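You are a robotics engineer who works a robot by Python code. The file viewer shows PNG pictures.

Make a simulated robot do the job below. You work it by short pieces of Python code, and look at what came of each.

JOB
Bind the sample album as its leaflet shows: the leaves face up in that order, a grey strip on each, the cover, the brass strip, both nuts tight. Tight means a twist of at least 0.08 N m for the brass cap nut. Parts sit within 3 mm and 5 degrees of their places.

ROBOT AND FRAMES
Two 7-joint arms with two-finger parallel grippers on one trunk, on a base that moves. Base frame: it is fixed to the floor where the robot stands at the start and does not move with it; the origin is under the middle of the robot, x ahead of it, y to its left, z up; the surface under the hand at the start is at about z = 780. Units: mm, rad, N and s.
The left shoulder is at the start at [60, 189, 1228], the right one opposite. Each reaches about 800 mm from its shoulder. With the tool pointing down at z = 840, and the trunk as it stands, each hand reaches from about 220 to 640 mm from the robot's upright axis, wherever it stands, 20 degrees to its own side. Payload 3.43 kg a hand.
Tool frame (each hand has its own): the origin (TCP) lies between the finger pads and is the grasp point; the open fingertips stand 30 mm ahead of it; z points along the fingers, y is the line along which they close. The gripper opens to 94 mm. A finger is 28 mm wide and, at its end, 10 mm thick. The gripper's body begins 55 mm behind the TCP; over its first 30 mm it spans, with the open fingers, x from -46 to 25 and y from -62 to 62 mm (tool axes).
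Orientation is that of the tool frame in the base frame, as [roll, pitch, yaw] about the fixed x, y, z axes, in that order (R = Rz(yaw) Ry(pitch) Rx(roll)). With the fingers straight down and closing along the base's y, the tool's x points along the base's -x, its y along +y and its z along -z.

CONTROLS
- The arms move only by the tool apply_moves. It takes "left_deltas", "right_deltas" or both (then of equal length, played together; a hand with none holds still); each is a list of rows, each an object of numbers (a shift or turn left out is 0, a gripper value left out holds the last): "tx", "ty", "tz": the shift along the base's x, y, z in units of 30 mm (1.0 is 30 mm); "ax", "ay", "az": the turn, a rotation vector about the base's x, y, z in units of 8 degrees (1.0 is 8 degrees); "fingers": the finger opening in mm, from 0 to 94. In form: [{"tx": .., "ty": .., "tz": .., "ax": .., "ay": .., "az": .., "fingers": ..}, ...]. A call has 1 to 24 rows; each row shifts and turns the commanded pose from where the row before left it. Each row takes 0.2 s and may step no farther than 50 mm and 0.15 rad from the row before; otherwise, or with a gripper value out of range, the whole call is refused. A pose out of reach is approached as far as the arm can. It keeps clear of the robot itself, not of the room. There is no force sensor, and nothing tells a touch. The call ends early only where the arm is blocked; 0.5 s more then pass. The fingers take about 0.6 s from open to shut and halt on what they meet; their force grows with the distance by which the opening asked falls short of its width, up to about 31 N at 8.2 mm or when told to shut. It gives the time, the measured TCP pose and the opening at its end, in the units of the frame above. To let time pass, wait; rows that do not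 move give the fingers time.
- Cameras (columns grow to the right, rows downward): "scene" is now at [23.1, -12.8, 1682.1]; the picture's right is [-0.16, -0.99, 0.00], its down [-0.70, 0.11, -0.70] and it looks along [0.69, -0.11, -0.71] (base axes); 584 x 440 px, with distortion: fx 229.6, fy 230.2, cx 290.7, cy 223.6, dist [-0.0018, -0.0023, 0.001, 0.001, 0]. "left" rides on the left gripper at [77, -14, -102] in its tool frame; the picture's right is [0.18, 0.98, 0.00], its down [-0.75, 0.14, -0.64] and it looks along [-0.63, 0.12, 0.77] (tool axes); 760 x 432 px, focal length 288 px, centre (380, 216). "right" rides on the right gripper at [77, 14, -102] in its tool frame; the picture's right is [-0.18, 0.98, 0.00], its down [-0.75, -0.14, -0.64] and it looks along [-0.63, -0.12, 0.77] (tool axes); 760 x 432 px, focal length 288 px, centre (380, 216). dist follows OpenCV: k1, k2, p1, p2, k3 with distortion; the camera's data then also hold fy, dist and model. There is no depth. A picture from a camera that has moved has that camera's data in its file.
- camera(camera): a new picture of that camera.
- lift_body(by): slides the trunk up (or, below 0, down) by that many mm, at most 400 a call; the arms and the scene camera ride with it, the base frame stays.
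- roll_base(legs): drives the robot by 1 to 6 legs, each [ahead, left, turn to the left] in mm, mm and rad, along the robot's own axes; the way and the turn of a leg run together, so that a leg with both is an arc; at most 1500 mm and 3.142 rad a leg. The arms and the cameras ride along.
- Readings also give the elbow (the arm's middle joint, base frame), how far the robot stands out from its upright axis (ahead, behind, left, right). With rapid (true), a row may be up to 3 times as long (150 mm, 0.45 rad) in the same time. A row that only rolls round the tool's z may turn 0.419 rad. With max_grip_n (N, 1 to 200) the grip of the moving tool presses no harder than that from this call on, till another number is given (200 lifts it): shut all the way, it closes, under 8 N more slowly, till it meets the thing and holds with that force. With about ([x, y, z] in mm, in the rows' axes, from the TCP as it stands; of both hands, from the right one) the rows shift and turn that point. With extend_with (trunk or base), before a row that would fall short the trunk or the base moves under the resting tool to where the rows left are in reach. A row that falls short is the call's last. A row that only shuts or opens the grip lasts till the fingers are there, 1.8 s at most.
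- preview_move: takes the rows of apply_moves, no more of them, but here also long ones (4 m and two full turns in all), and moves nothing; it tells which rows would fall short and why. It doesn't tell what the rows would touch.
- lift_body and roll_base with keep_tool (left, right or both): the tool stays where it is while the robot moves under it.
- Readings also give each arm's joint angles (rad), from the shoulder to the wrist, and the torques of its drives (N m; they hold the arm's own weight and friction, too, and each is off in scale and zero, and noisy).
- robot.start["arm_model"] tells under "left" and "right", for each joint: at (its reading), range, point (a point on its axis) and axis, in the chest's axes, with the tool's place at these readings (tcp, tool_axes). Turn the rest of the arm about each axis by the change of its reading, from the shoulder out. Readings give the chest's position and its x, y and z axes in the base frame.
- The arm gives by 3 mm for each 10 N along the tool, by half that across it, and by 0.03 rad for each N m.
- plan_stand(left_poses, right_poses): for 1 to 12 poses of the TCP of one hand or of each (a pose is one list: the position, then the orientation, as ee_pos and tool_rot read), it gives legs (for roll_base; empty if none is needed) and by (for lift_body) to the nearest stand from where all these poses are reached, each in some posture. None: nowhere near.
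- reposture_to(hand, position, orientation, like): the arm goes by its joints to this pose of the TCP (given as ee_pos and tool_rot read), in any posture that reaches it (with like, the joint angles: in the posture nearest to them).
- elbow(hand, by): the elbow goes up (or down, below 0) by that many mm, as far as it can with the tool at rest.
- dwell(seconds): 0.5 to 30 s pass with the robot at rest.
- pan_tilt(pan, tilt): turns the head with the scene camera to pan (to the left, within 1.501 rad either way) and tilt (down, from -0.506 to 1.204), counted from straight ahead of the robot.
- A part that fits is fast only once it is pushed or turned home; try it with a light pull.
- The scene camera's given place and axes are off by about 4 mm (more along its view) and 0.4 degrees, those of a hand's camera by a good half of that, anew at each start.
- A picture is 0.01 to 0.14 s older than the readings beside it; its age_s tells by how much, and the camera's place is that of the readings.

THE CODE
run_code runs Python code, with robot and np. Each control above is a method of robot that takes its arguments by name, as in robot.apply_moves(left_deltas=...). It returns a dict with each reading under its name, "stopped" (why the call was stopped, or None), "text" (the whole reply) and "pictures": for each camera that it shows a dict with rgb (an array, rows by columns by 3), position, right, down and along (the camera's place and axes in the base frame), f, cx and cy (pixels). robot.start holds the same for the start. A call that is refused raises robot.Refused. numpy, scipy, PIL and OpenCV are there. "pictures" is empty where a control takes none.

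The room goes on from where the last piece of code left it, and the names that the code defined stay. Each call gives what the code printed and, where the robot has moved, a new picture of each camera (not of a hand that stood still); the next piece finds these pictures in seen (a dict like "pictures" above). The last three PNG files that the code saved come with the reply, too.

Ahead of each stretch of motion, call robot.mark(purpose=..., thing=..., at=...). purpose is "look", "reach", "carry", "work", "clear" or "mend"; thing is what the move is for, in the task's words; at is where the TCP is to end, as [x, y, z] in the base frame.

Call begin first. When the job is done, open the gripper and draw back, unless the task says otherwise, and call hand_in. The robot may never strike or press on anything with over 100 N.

Request:
begin()

```text
The code runs in /workdir/runs/start0.
time_s: 0.0
left_ee_pos: [394.5, 209.9, 1008.9]
left_tool_rot: [-3.14, -0.003, 3.14]
left_gripper_width: 94.0
left_joint angles: [0.063, 0.382, 0.468, 1.913, 0.0, 0.377, -0.063]
left_joint torques: [-0.45, -10.77, -7.5, -2.18, -0.07, 0.04, -0.01]
left_elbow: [261.7, 199.3, 1452.7]
right_ee_pos: [322.2, -135.5, 1021.3]
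right_tool_rot: [3.141, -0.004, 3.141]
right_gripper_width: 93.9
right_joint angles: [-0.201, 0.234, 0.473, 2.185, 0.0, 0.25, 0.201]
right_joint torques: [0.09, -8.68, -7.28, -2.24, 0.0, 0.14, 0.0]
right_elbow: [223.3, -155.8, 1481.1]
trunk travel left (down, up): [-800.0, 190.0]
robot x, y, heading: [-2.5, 0.9, 0.003]
stands out: [440.0, 230.0, 272.0, 266.0]
chest position: [1.2, -1.6, 1227.5]
chest axes: [[1.0, 0.0, -0.0014], [0.0, 1.0, -0.0002], [0.0014, 0.0002, 1.0]]
head pan, tilt: [-0.161, 0.791]
at 0 s; pictures: scene, right, left
```

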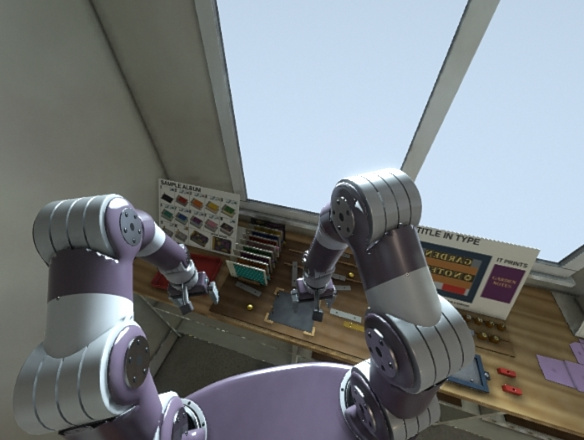

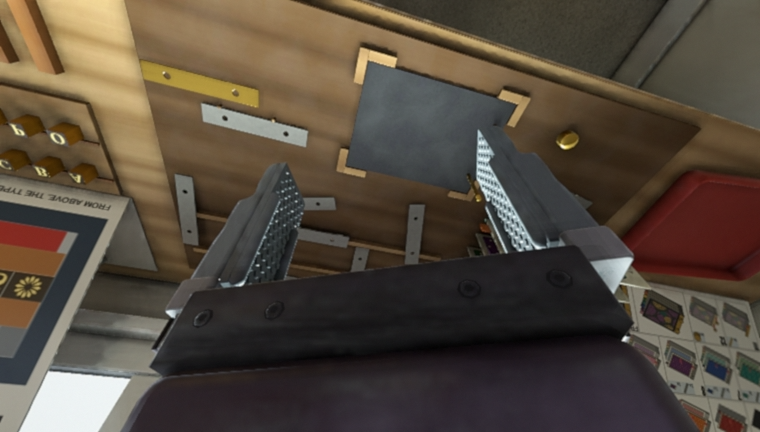

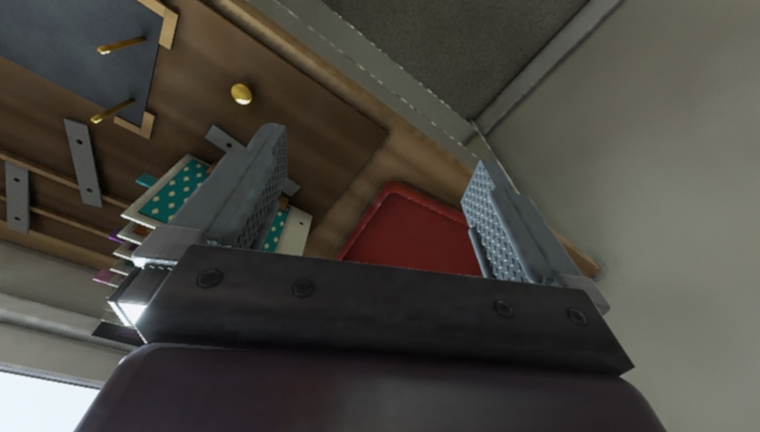

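```python
import numpy as np, cv2
from PIL import Image
print(robot.start.keys())
print(robot.start['arm_model'])
for k,p in robot.start['pictures'].items():
    print(k,{a:b for a,b in p.items() if a!='rgb'})
def crop(p,box,s,name):
    im=Image.fromarray(p['rgb'] if isinstance(p,dict) else p).crop(box)
    im=im.resize((int(im.width*s),int(im.height*s)),Image.BICUBIC); im.save(name)
P0=robot.start['pictures']
crop(P0['scene'],(140,165,300,300),7,'a.png')
crop(P0['scene'],(200,230,400,360),6,'b.png')
crop(P0['right'],(0,0,760,432),2,'c.png')
print(robot.start['text'])
```

```text
dict_keys(['stopped', 'text', 'time_s', 'left_ee_pos', 'left_tool_rot', 'left_gripper_width', 'left_joint angles', 'left_joint torques', 'left_elbow', 'right_ee_pos', 'right_tool_rot', 'right_gripper_width', 'right_joint angles', 'right_joint torques', 'right_elbow', 'trunk travel left (down, up)', 'robot x, y, heading', 'stands out', 'chest position', 'chest axes', 'head pan, tilt', 'pictures', 'arm_model'])
{'left': {'at': [0.06318, 0.38293, 0.46792, 1.91375, 0.0, 0.37664, -0.06318], 'range': [[-2.25147, 2.25147], [-0.31416, 2.70526], [-0.45379, 1.65806], [0.03491, 2.56563], [-2.86234, 2.86234], [-2.00713, 0.95993], [-3.00197, 3.00197]], 'point': [[58.5, 188.6, -99.5], [58.3, 188.6, 0.5], [117.3, 192.3, 147.9], [259.1, 201.2, 226.7], [323.2, 205.3, 159.1], [391.0, 209.6, -11.9], [391.1, 209.6, -81.9]], 'axis': [[-0.0014, -0.0002, 1.0], [-0.0632, 0.998, 0.0001], [-0.0632, 0.998, 0.0001], [-0.0632, 0.998, 0.0001], [-0.3687, -0.0235, 0.9293], [-0.0632, 0.998, 0.0002], [-0.0017, -0.0003, 1.0]], 'slides': [False, False, False, False, False, False, False], 'tcp': [391.4, 209.7, -216.9], 'tool_axes': [[-1.0, 0.0, -0.0017], [0.0, 1.0, 0.0003], [0.0017, 0.0003, -1.0]]}, 'right': {'at': [-0.20036, 0.23335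, 0.47264, 2.18568, -0.00035, 0.24958, 0.20071], 'range': [[-2.25147, 2.25147], [-0.31416, 2.70526], [-0.45379, 1.65806], [0.03491, 2.56563], [-2.86234, 2.86234], [-2.00713, 0.95993], [-3.00197, 3.00197]], 'point': [[58.5, -189.1, -99.6], [58.3, -189.1, 0.4], [94.1, -181.8, 154.9], [220.7, -156.1, 253.4], [274.8, -145.1, 178.2], [319.6, -136.0, 0.1], [319.7, -136.0, -69.9]], 'axis': [[0.0014, 0.0002, -1.0], [-0.1991, 0.98, -0.0001], [-0.1991, 0.98, -0.0001], [-0.1991, 0.98, -0.0001], [0.2437, 0.0495, -0.9686], [-0.1994, 0.9799, -0.0001], [0.0018, 0.0002, -1.0]], 'slides': [False, False, False, False, False, False, False], 'tcp': [319.9, -136.0, -204.9], 'tool_axes': [[-1.0, -0.0001, -0.0018], [-0.0001, 1.0, 0.0002], [0.0018, 0.0002, -1.0]]}}
scene {'position': array([  23.1,  -12.8, 1682.1]), 'right': array([-1.604e-01, -9.871e-01,  4.000e-04]), 'down': array([-0.7029,  0.1139, -0.7021]), 'along': array([ 0.693 , -0.1129, -0.712 ]), 'f': 229.6, 'cx': 290.7, 'cy': 223.6, 'fy': 230.2, 'dist': array([-0.0018, -0.0023,  0.001 ,  0.001 ,  0.    ]), 'model': 'radial', 'age_s': 0.125}
right {'position': array([ 246.4, -120.5, 1122.3]), 'right': array([ 1.836e-01,  9.830e-01, -5.000e-04]), 'down': array([ 0.7546, -0.1406,  0.6409]), 'along': array([ 0.6299, -0.118 , -0.7676]), 'f': 288.3, 'cx': 380.0, 'cy': 216.0, 'age_s': 0.124}
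left {'position': array([ 318.9,  196.8, 1110.1]), 'right': array([-0.1845,  0.9828,  0.    ]), 'down': array([0.7546, 0.1415, 0.6408]), 'along': array([ 0.6298,  0.1182, -0.7677]), 'f': 288.3, 'cx': 380.0, 'cy': 216.0, 'age_s': 0.109}
time_s: 0.0
left_ee_pos: [394.5, 209.9, 1008.9]
left_tool_rot: [-3.14, -0.003, 3.14]
left_gripper_width: 94.0
left_joint angles: [0.063, 0.382, 0.468, 1.913, 0.0, 0.377, -0.063]
left_joint torques: [-0.45, -10.77, -7.5, -2.18, -0.07, 0.04, -0.01]
left_elbow: [261.7, 199.3, 1452.7]
right_ee_pos: [322.2, -135.5, 1021.3]
right_tool_rot: [3.141, -0.004, 3.141]
right_gripper_width: 93.9
right_joint angles: [-0.201, 0.234, 0.473, 2.185, 0.0, 0.25, 0.201]
right_joint torques: [0.09, -8.68, -7.28, -2.24, 0.0, 0.14, 0.0]
right_elbow: [223.3, -155.8, 1481.1]
trunk travel left (down, up): [-800.0, 190.0]
robot x, y, heading: [-2.5, 0.9, 0.003]
stands out: [440.0, 230.0, 272.0, 266.0]
chest position: [1.2, -1.6, 1227.5]
chest axes: [[1.0, 0.0, -0.0014], [0.0, 1.0, -0.0002], [0.0014, 0.0002, 1.0]]
head pan, tilt: [-0.161, 0.791]
at 0 s; pictures: a.png, b.png, c.png
```

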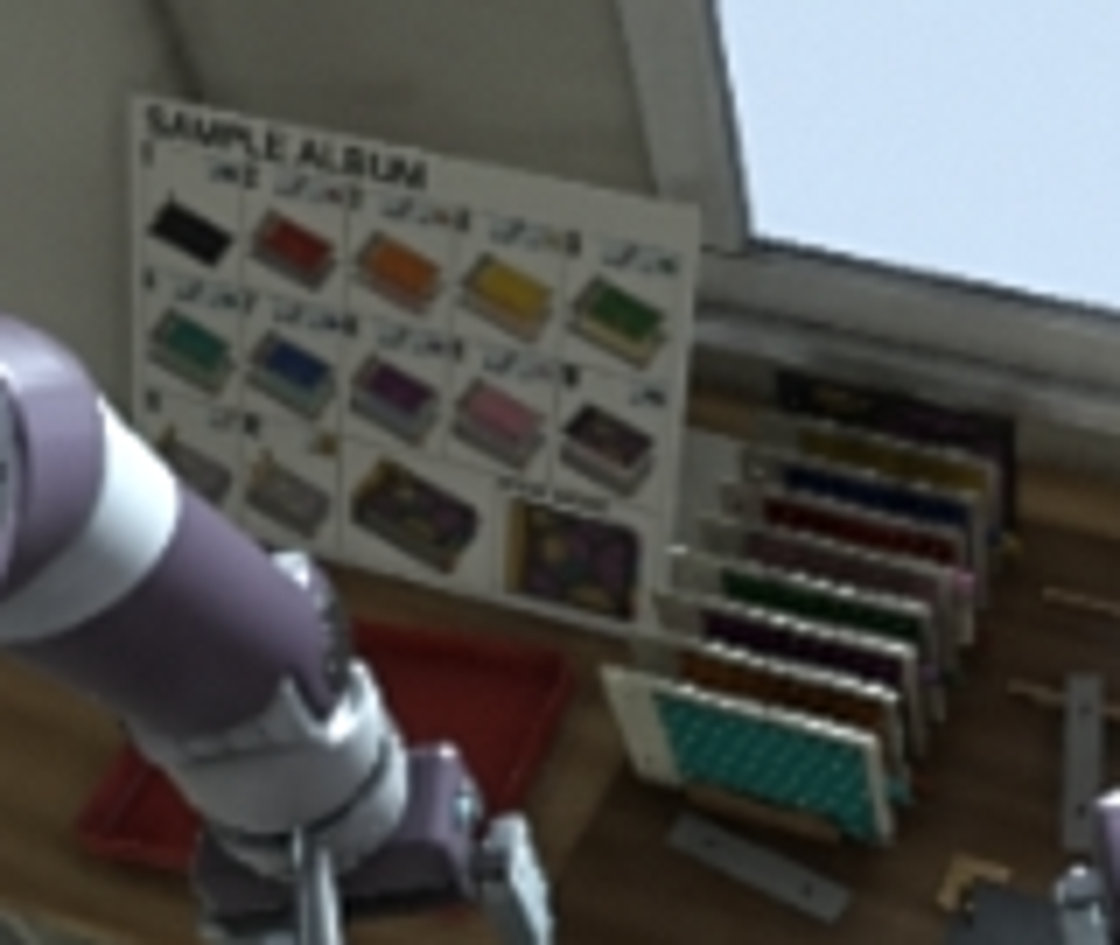

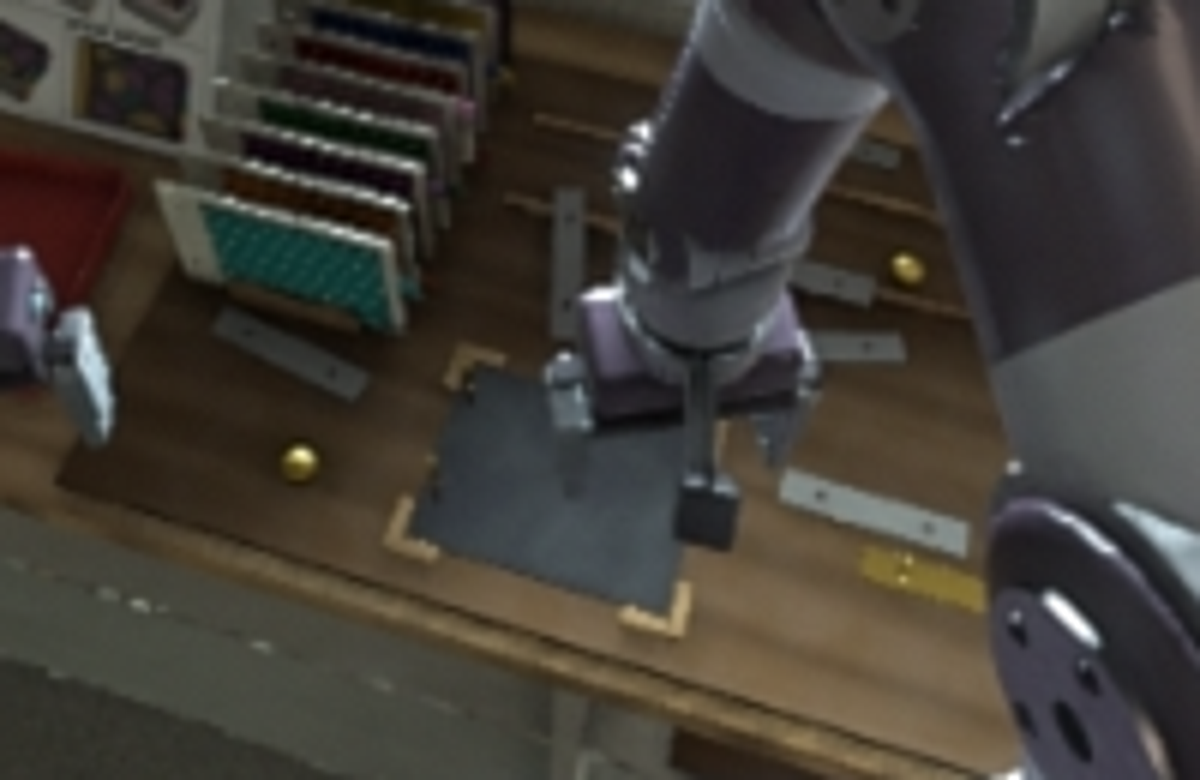

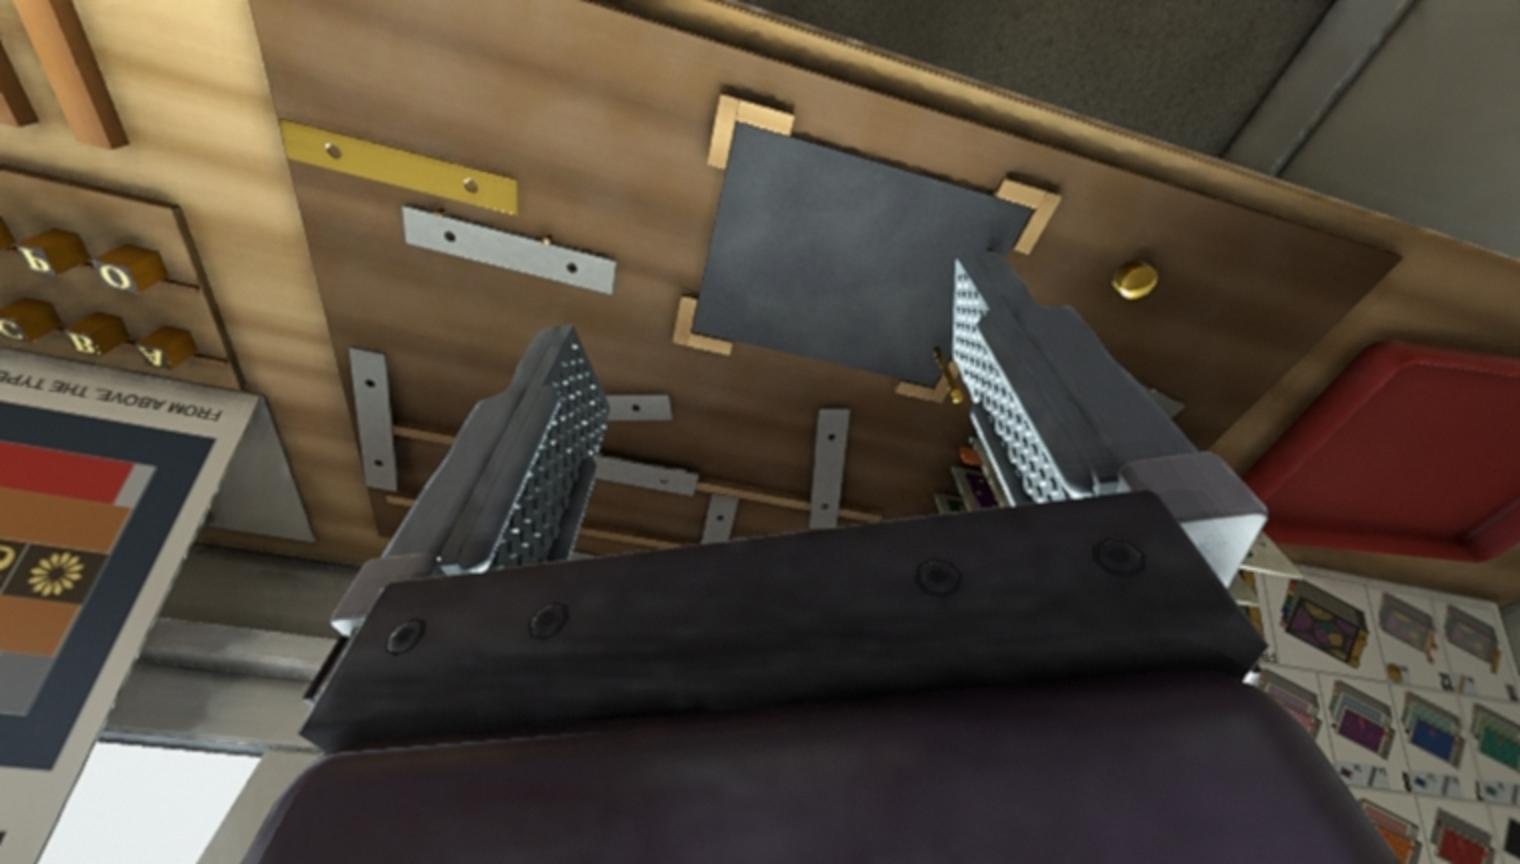

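```python
from scipy.spatial.transform import Rotation as Rot
def proj(p,X):
    X=np.asarray(X,float); d=X-p['position']
    x=d@p['right']; y=d@p['down']; z=d@p['along']
    z=np.where(z>1e-6,z,np.nan)
    x=x/z;y=y/z
    if 'dist' in p:
        k1,k2,p1,p2,k3=p['dist']; r2=x*x+y*y; c=1+k1*r2+k2*r2*r2+k3*r2**3
        x,y=x*c+2*p1*x*y+p2*(r2+2*x*x), y*c+p1*(r2+2*y*y)+2*p2*x*y
    return np.stack([p['cx']+p['f']*x,p['cy']+p.get('fy',p['f'])*y],-1)
def ray(p,u,v):
    x=(u-p['cx'])/p['f']; y=(v-p['cy'])/p.get('fy',p['f'])
    if 'dist' in p:
        K=np.array([[p['f'],0,p['cx']],[0,p['fy'],p['cy']],[0,0,1]])
        x,y=cv2.undistortPoints(np.array([[[u,v]]],float),K,np.array(p['dist']))[0,0]
    d=x*p['right']+y*p['down']+p['along']; return d/np.linalg.norm(d)
def onz(p,u,v,z):
    d=ray(p,u,v); return p['position']+d*(z-p['position'][2])/d[2]
def tri(obs):
    A=np.zeros((3,3));b=np.zeros(3)
    for p,u,v in obs:
        d=ray(p,u,v);M=np.eye(3)-np.outer(d,d);A+=M;b+=M@p['position']
    X=np.linalg.solve(A,b)
    return X,[np.round(proj(p,X)-[u,v],2) for p,u,v in obs]
def ortho(p,z,xr,yr,s,name=None,grid=50,gain=1.0):
    # top view: up=+x, left=+y
    H=int((xr[1]-xr[0])*s);W=int((yr[1]-yr[0])*s)
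    xs=xr[1]-(np.arange(H))/s; ys=yr[1]-(np.arange(W))/s
    X=np.stack(np.broadcast_arrays(xs[:,None],ys[None,:],z),-1)
    uv=np.nan_to_num(proj(p,X),nan=-10).astype(np.float32)
    im=cv2.remap(p['rgb'],uv[...,0],uv[...,1],cv2.INTER_CUBIC)
    if gain!=1: im=(255*(im/255.)**(1/gain)).astype(np.uint8)
    im=np.ascontiguousarray(im)
    if grid:
        for x in range(int(np.ceil(xr[0]/grid))*grid,int(xr[1])+1,grid):
            r=int(round((xr[1]-x)*s)); cv2.line(im,(0,r),(12,r),(0,255,255),1); cv2.putText(im,str(x),(14,r+4),0,0.4,(0,255,255),1)
            for y in range(int(np.ceil(yr[0]/grid))*grid,int(yr[1])+1,grid):
                c=int(round((yr[1]-y)*s)); cv2.drawMarker(im,(c,r),(0,255,255),cv2.MARKER_CROSS,5,1)
        for y in range(int(np.ceil(yr[0]/grid))*grid,int(yr[1])+1,grid):
            c=int(round((yr[1]-y)*s)); cv2.putText(im,str(y),(c-12,12),0,0.4,(0,255,255),1)
    if name: Image.fromarray(im).save(name)
    return im
ortho(P0['scene'],785,(200,800),(-500,500),1.4,'a.png',gain=1.3)
ortho(P0['right'],785,(200,800),(-500,500),1.4,'b.png',gain=1.3)
ortho(P0['left'],785,(200,800),(-500,500),1.4,'c.png',gain=1.3)
```

```text
at 0 s; pictures: a.png, b.png, c.png
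```

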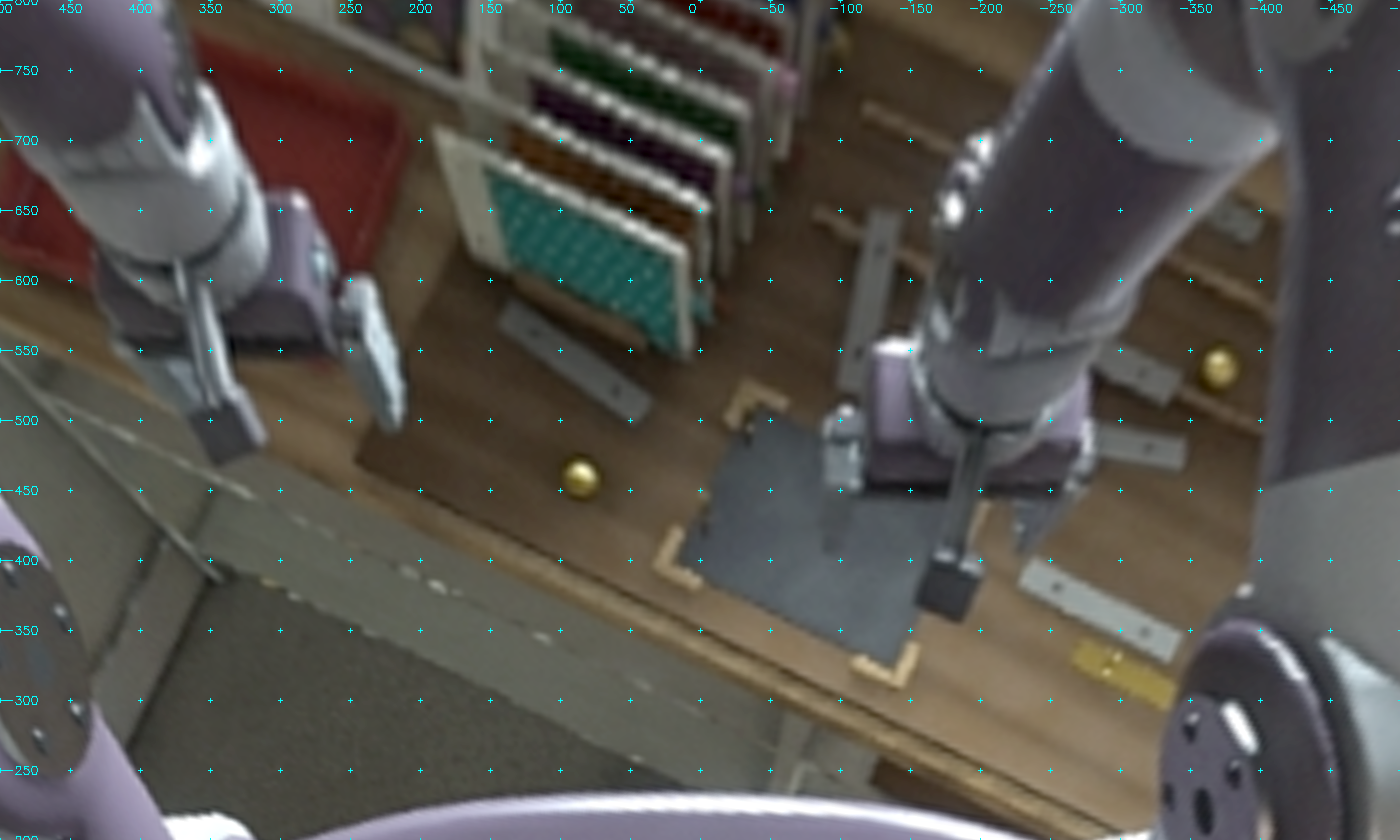

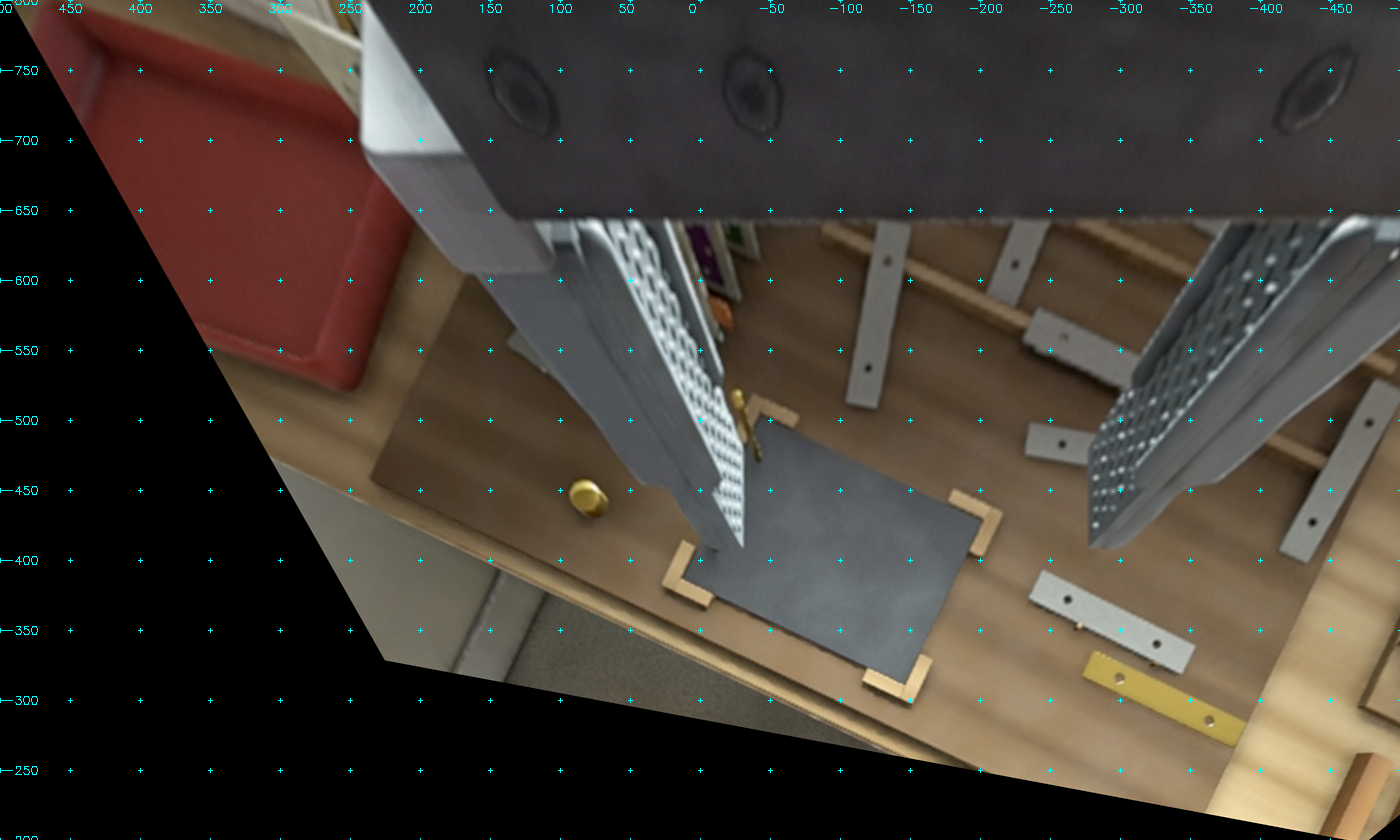

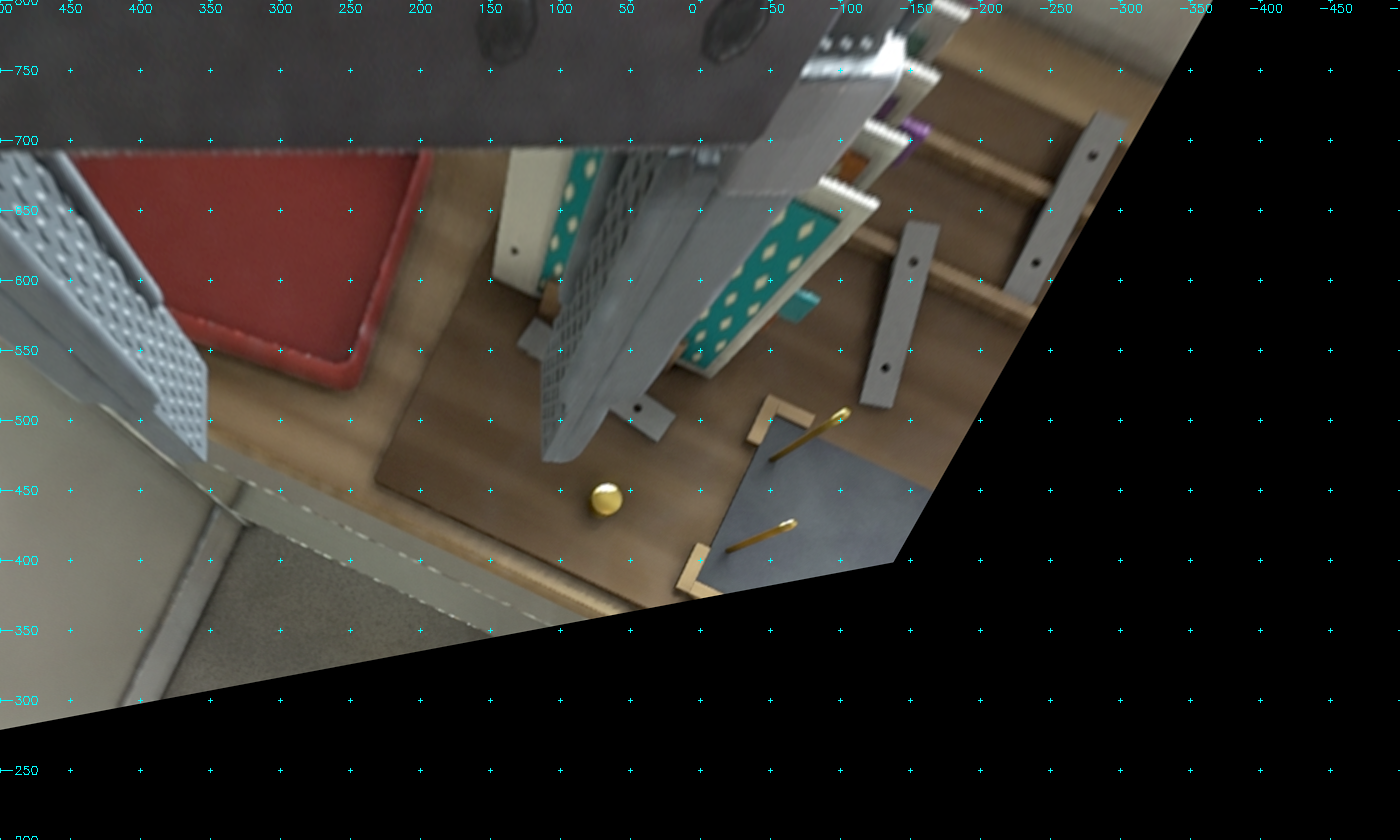

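```python
def zoom(p,box,s,name,gain=1.0,step=10,marks=None):
    x0,y0,x1,y1=box
    rgb=p['rgb']
    W=int((x1-x0)*s);H=int((y1-y0)*s)
    M=np.array([[1/s,0,x0],[0,1/s,y0]],np.float32)
    im=cv2.warpAffine(rgb,M,(W,H),flags=cv2.INTER_CUBIC|cv2.WARP_INVERSE_MAP)
    if gain!=1: im=(255*(im/255.)**(1/gain)).astype(np.uint8)
    im=np.ascontiguousarray(im)
    if step:
        for x in range(int(np.ceil(x0/step))*step,int(x1),step):
            c=int(round((x-x0)*s)); cv2.line(im,(c,0),(c,6),(0,255,255),1); cv2.putText(im,str(x),(c-10,18),0,0.35,(0,255,255),1)
        for y in range(int(np.ceil(y0/step))*step,int(y1),step):
            c=int(round((y-y0)*s)); cv2.line(im,(0,c),(6,c),(0,255,255),1); cv2.putText(im,str(y),(8,c+4),0,0.35,(0,255,255),1)
    if marks is not None:
        for m in np.atleast_2d(marks):
            if np.all(np.isfinite(m)): cv2.drawMarker(im,(int(round((m[0]-x0)*s)),int(round((m[1]-y0)*s))),(255,0,255),cv2.MARKER_CROSS,9,1)
    if name: Image.fromarray(im).save(name)
    return im
zoom(P0['left'],(50,0,200,150),7,'a.png',gain=1.3)
zoom(P0['right'],(320,30,550,220),6,'b.png',gain=1.3)
im=zoom(P0['right'],(610,270,760,432),7,None,gain=1.3,step=0); Image.fromarray(im[::-1,::-1]).save('c.png')
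```

```text
at 0 s; pictures: a.png, b.png, c.png
```

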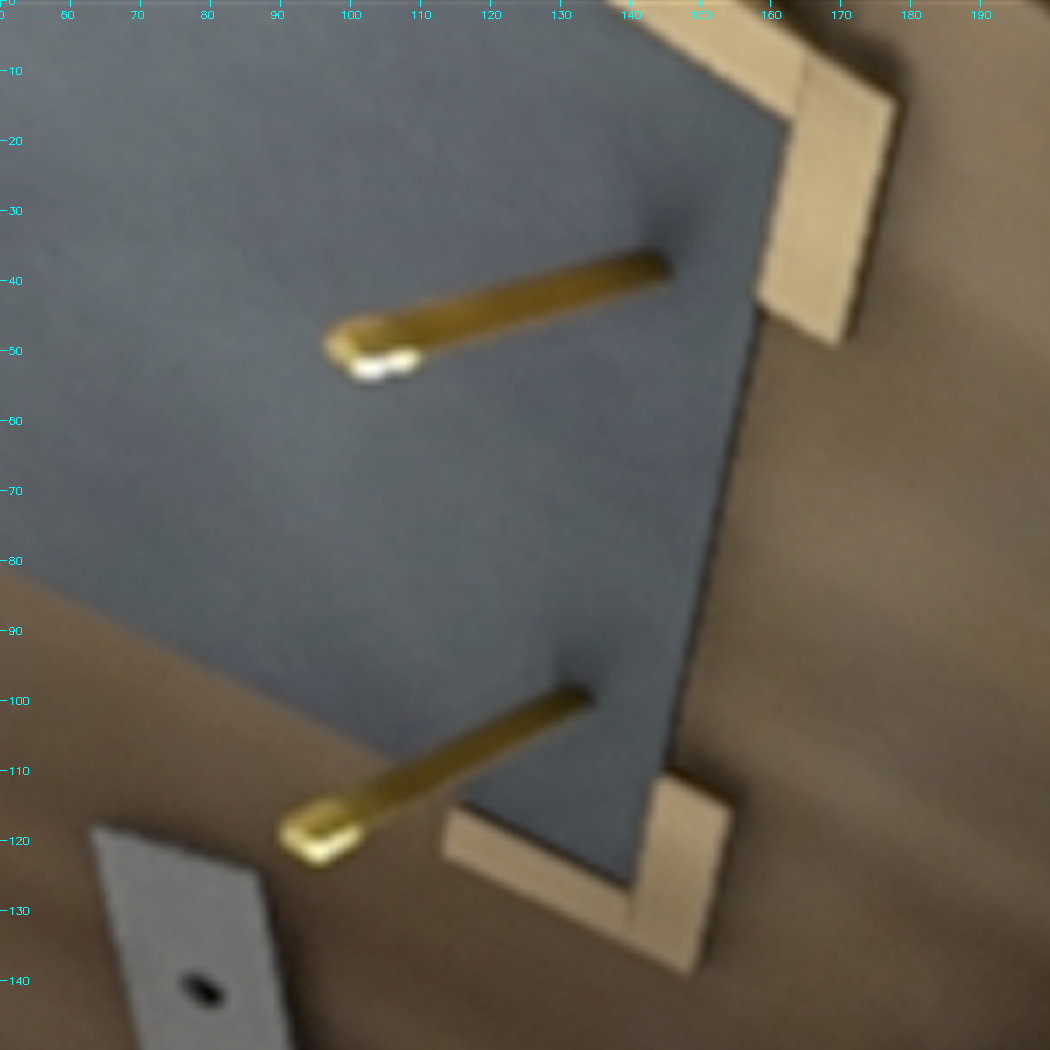

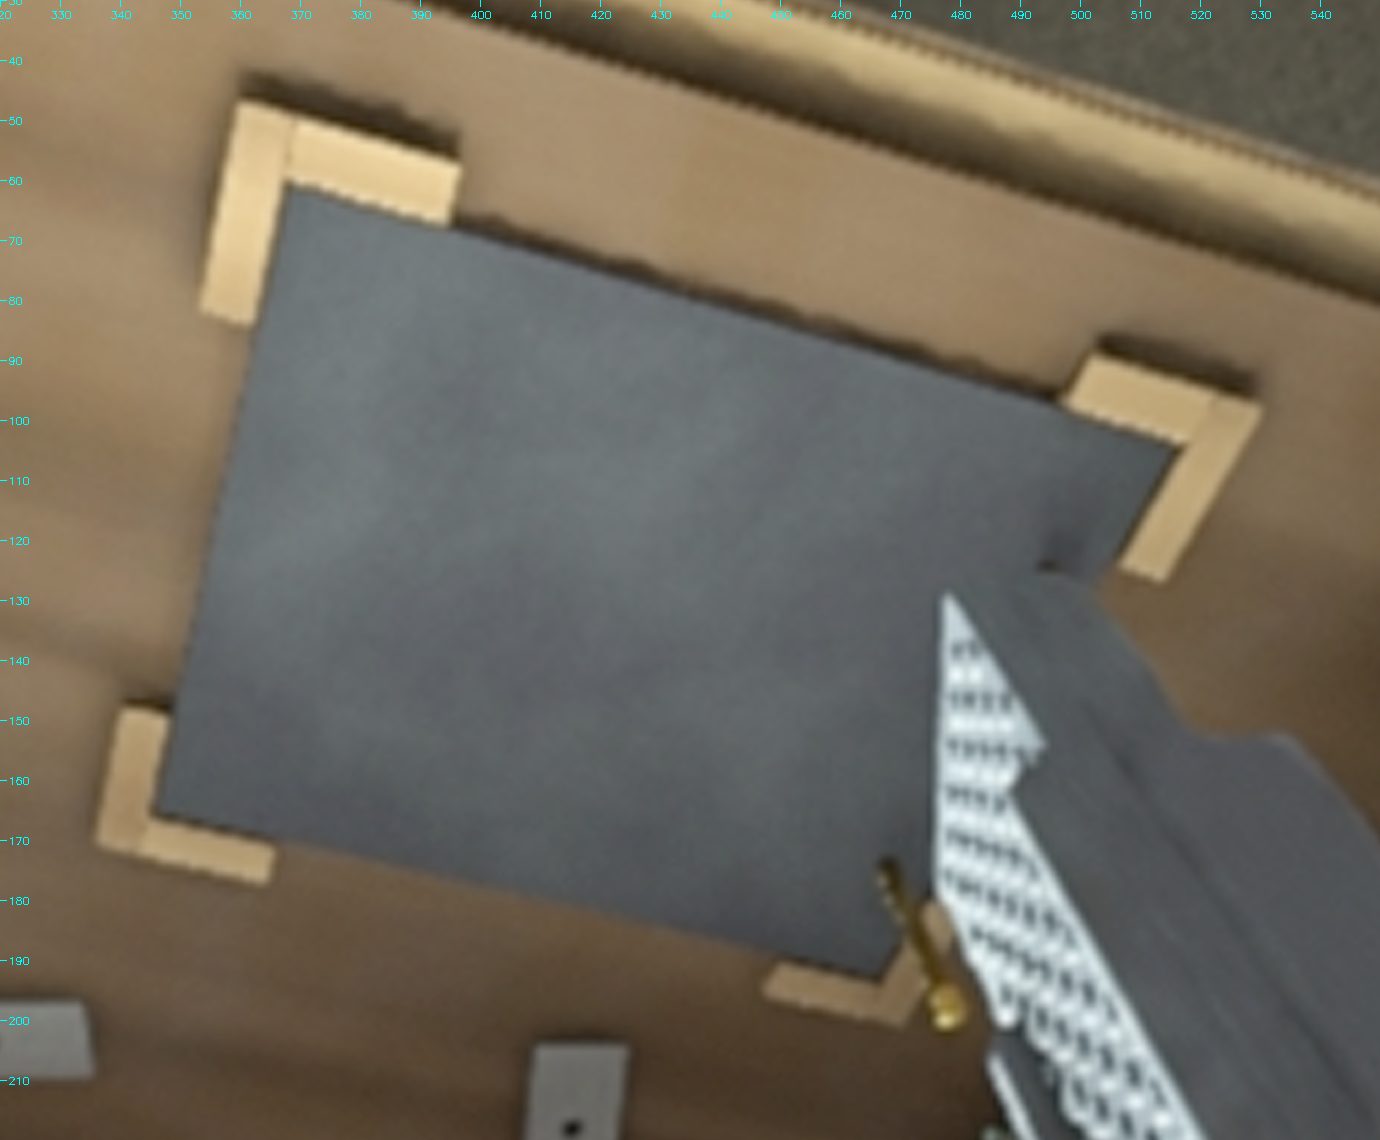

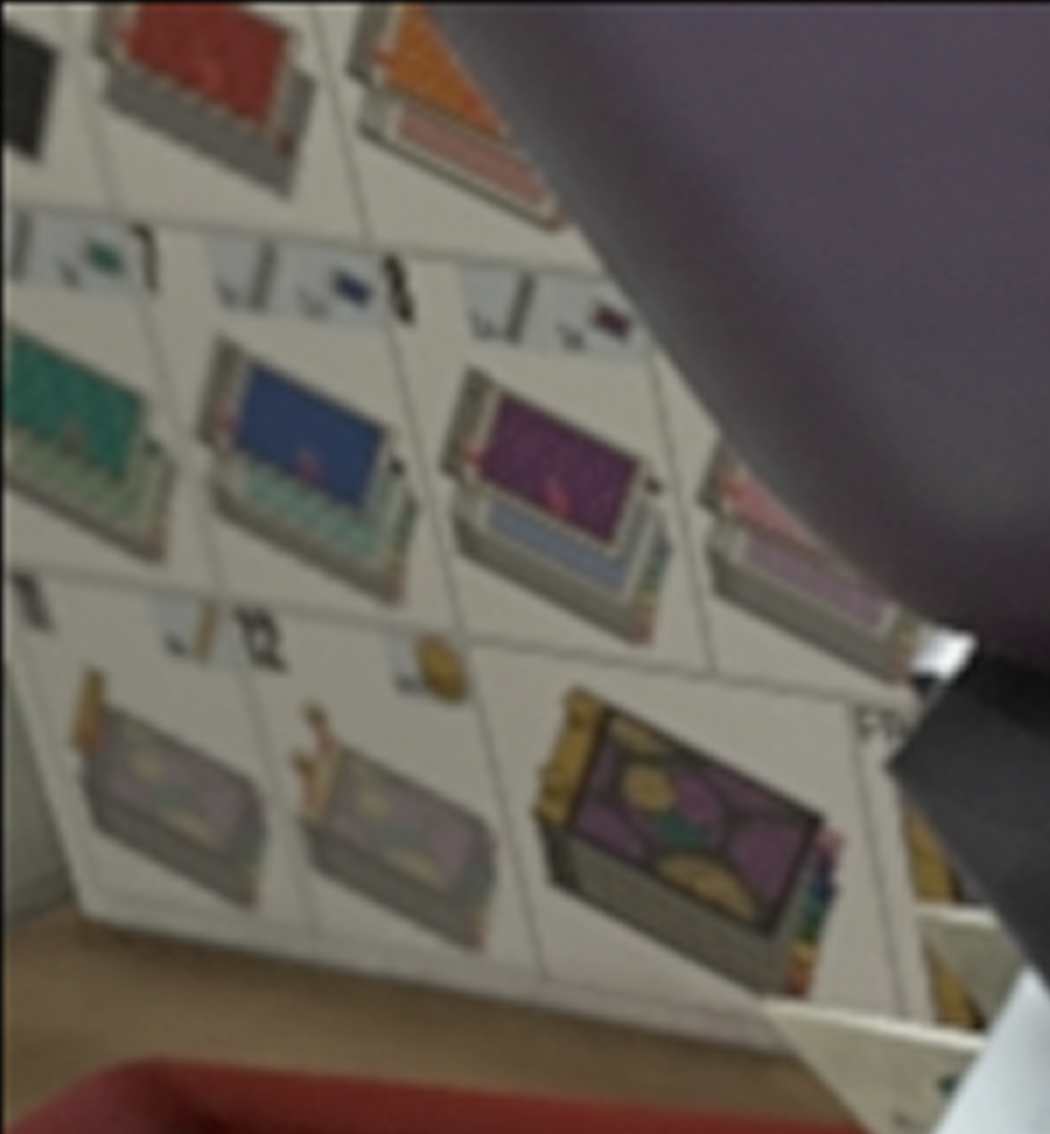

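```python
np.set_printoptions(precision=2,suppress=True,linewidth=160)
L,R_,S=P0['left'],P0['right'],P0['scene']
print('postfar base',tri([(L,132,99.5),(R_,467.5,174.5)]))
print('postfar tip',tri([(L,92,119.5),(R_,478,199.5)]))
print('postnear base',tri([(L,143,37.7),(R_,494.5,124.5)]))
print('corner nl',tri([(L,163,17.5),(R_,517,104)]))
print('corner fl',tri([(L,140,127),(R_,466.5,193)]))
print('jig nl',tri([(L,178,14.5),(R_,530,97.5)]))
print('jig fl',tri([(L,149,139),(R_,470.5,201)]))
print('hole',tri([(L,79,141.3),(R_,415.3,218)]))
print('nut',tri([(L,241,94),(R_,568,140)]))
zoom(S,(215,205,295,295),12,'a.png',gain=1.4)
zoom(L,(80,110,330,350),5,'b.png',gain=1.4)
zoom(R_,(120,40,360,270),5,'c.png',gain=1.3)
```

```text
postfar base (array([467.  , -44.06, 794.46]), [array([ 0.14, -0.46]), array([-0.01,  0.4 ])])
postfar tip (array([467.23, -44.47, 849.52]), [array([ 0.2 , -0.55]), array([0.01, 0.47])])
postnear base (array([403.51, -13.57, 794.58]), [array([ 0.13, -0.77]), array([-0.07,  0.62])])
corner nl (array([383.42,   9.48, 794.85]), [array([ 0.09, -0.52]), array([-0.06,  0.42])])
corner fl (array([497.41, -45.31, 794.96]), [array([ 0.26, -0.83]), array([-0.  ,  0.72])])
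jig nl (array([378.8 ,  23.01, 794.27]), [array([ 0.07, -0.34]), array([-0.04,  0.28])])
jig fl (array([511.37, -39.8 , 795.58]), [array([ 0.13, -0.34]), array([0.01, 0.31])])
hole (array([ 528.59, -120.04,  796.18]), [array([ 0.27, -0.69]), array([0.01, 0.6 ])])
nut (array([437.45,  72.76, 799.14]), [array([ 0.24, -0.91]), array([-0.13,  0.82])])
at 0 s; pictures: a.png, b.png, c.png
```

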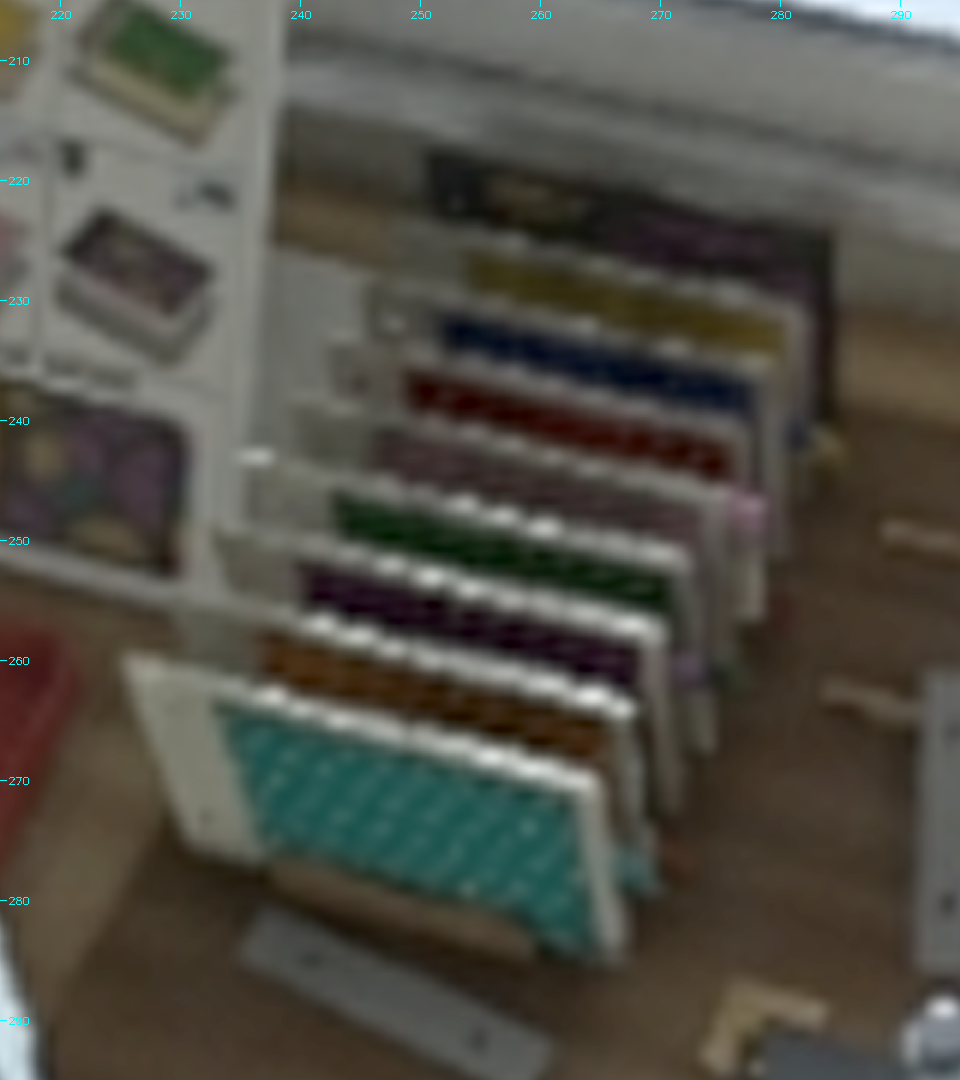

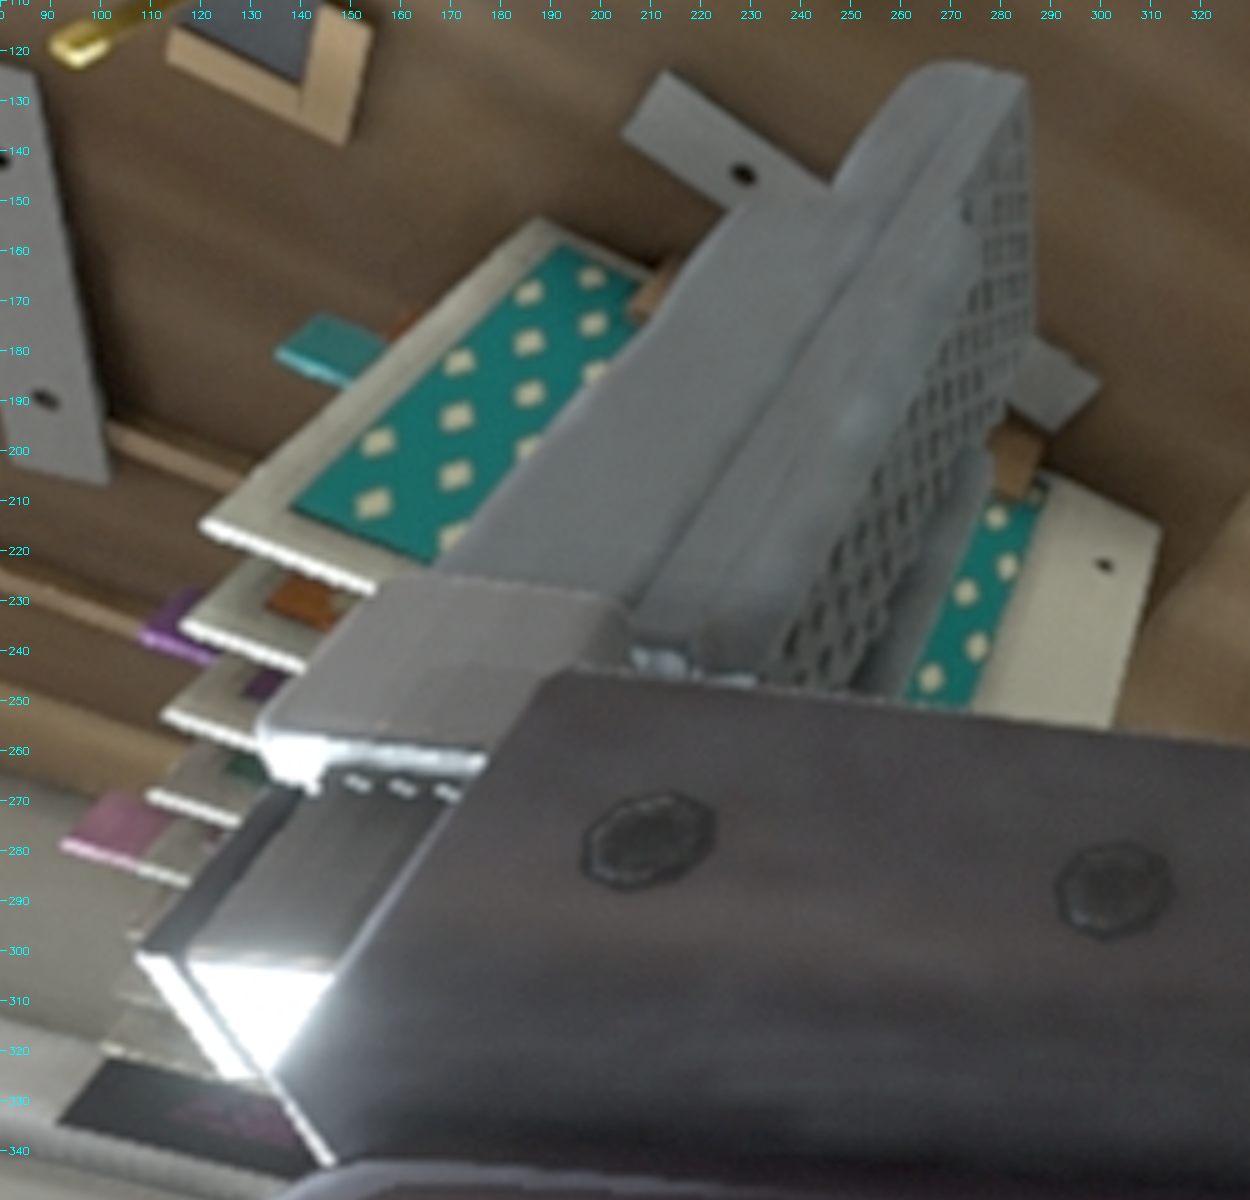

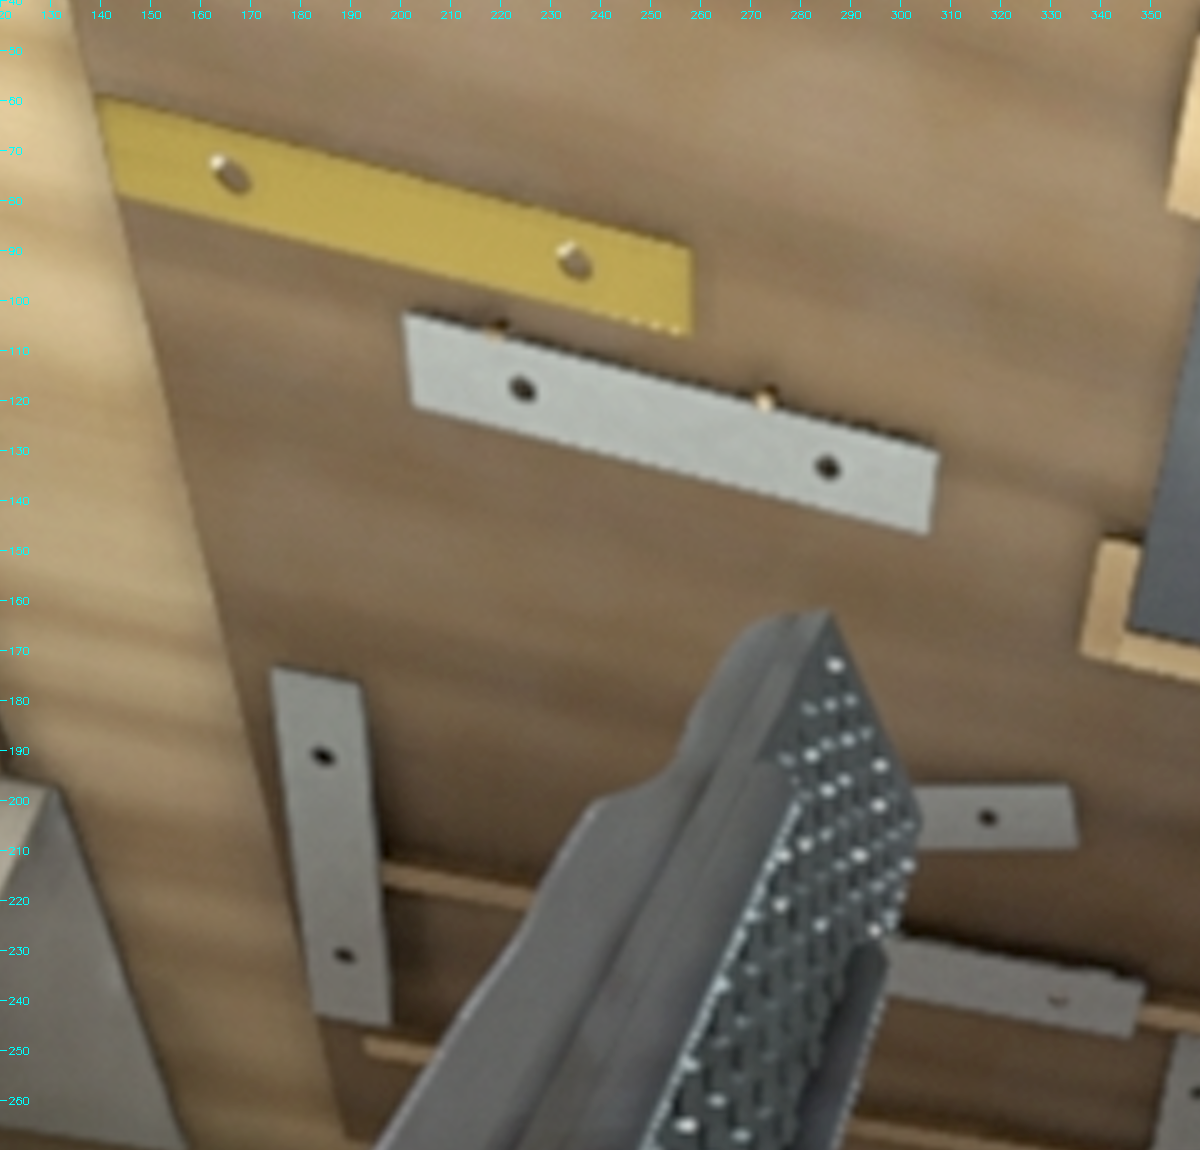

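```python
TH=np.radians(-25.5)
U=np.array([np.cos(TH),np.sin(TH),0]);V=np.array([-np.sin(TH),np.cos(TH),0]);Z=np.array([0,0,1.])
B=np.stack([U,V,Z],1)   # bench->base
def tb(X): return np.asarray(X)@B
def fb(X): return np.asarray(X)@B.T
for n,l,s in [('teal TR',(120.5,215),(264.5,270.3)),('orange TR',(116,235),(267.8,264.3)),('purple',(112.5,253),(270.5,257.5)),('green',(109.5,269),(272.5,251.5)),('yellow',(100,319),(282.3,230.8)),('cover',(91.5,334),(284.7,224.5)),('teal BR',(188,153.5),(267,285)),('teal BL',(312,215.5),(230.5,275.8))]:
    X,e=tri([(L,*l),(S,*s)]); print(n,tb(X),e)
print('posts',tb([467.1,-44.2,794.5]),tb([403.5,-13.6,794.5]))
for n,uv in [('nr',(367.5,60.5)),('fr',(345.5,165.5)),('nl',(517,104)),('fl',(466.5,193))]: print(n,tb(onz(R_,*uv,794.7)))
print('leaflet bottom',tb(onz(S,233,256,785)),tb(onz(R_,748,300,785)), 'stand back',tb(onz(S,237,225,785)))
print('edge',tb(onz(R_,440,30,785)),tb(onz(R_,549,62,785)))
def orthoB(p,z,ur,vr,s,name=None,grid=50,gain=1.0,marks=None):
    q=dict(p); 
    for k in ('position','right','down','along'): q[k]=tb(p[k])
    im=ortho(q,z,ur,vr,s,None,grid,gain)
    if marks is not None:
        for m in np.atleast_2d(marks):
            cv2.drawMarker(im,(int(round((vr[1]-m[1])*s)),int(round((ur[1]-m[0])*s))),(255,0,255),cv2.MARKER_CROSS,9,1)
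    if name: Image.fromarray(im).save(name)
    return im
orthoB(S,792,(250,900),(-350,800),1.3,'a.png',gain=1.3)
orthoB(R_,794,(280,800),(-300,500),1.8,'b.png',gain=1.3)
```

```text
teal TR [469.84 230.48 919.88] [array([1.73, 7.07]), array([0.63, 1.49])]
orange TR [501.88 228.96 917.63] [array([1.68, 5.62]), array([0.6 , 1.21])]
purple [535.92 229.07 916.38] [array([2.14, 6.37]), array([0.79, 1.42])]
green [565.77 230.17 917.32] [array([2.51, 6.83]), array([0.95, 1.55])]
yellow [694.11 228.56 912.98] [array([2.19, 4.57]), array([0.88, 1.11])]
cover [727.6  226.64 920.48] [array([2.55, 5.09]), array([1.03, 1.24])]
teal BR [470.62 230.5  806.45] [array([0.25, 5.73]), array([0.32, 1.56])]
teal BL [466.91 394.52 809.34] [array([1.82, 5.51]), array([0.97, 1.54])]
posts [440.63 161.2  794.5 ] [370.05 161.44 794.5 ]
nr [342.1    2.03 794.7 ]
fr [467.99   2.67 794.7 ]
nl [341.57 173.53 794.7 ]
fl [467.47 172.86 794.7 ]
leaflet bottom [587.76 451.7  785.  ] [568.22 841.73 785.  ] stand back [783.28 524.31 785.  ]
edge [299.2  65.3 785. ] [296.23 187.31 785.  ]
at 0 s; pictures: a.png, b.png
```

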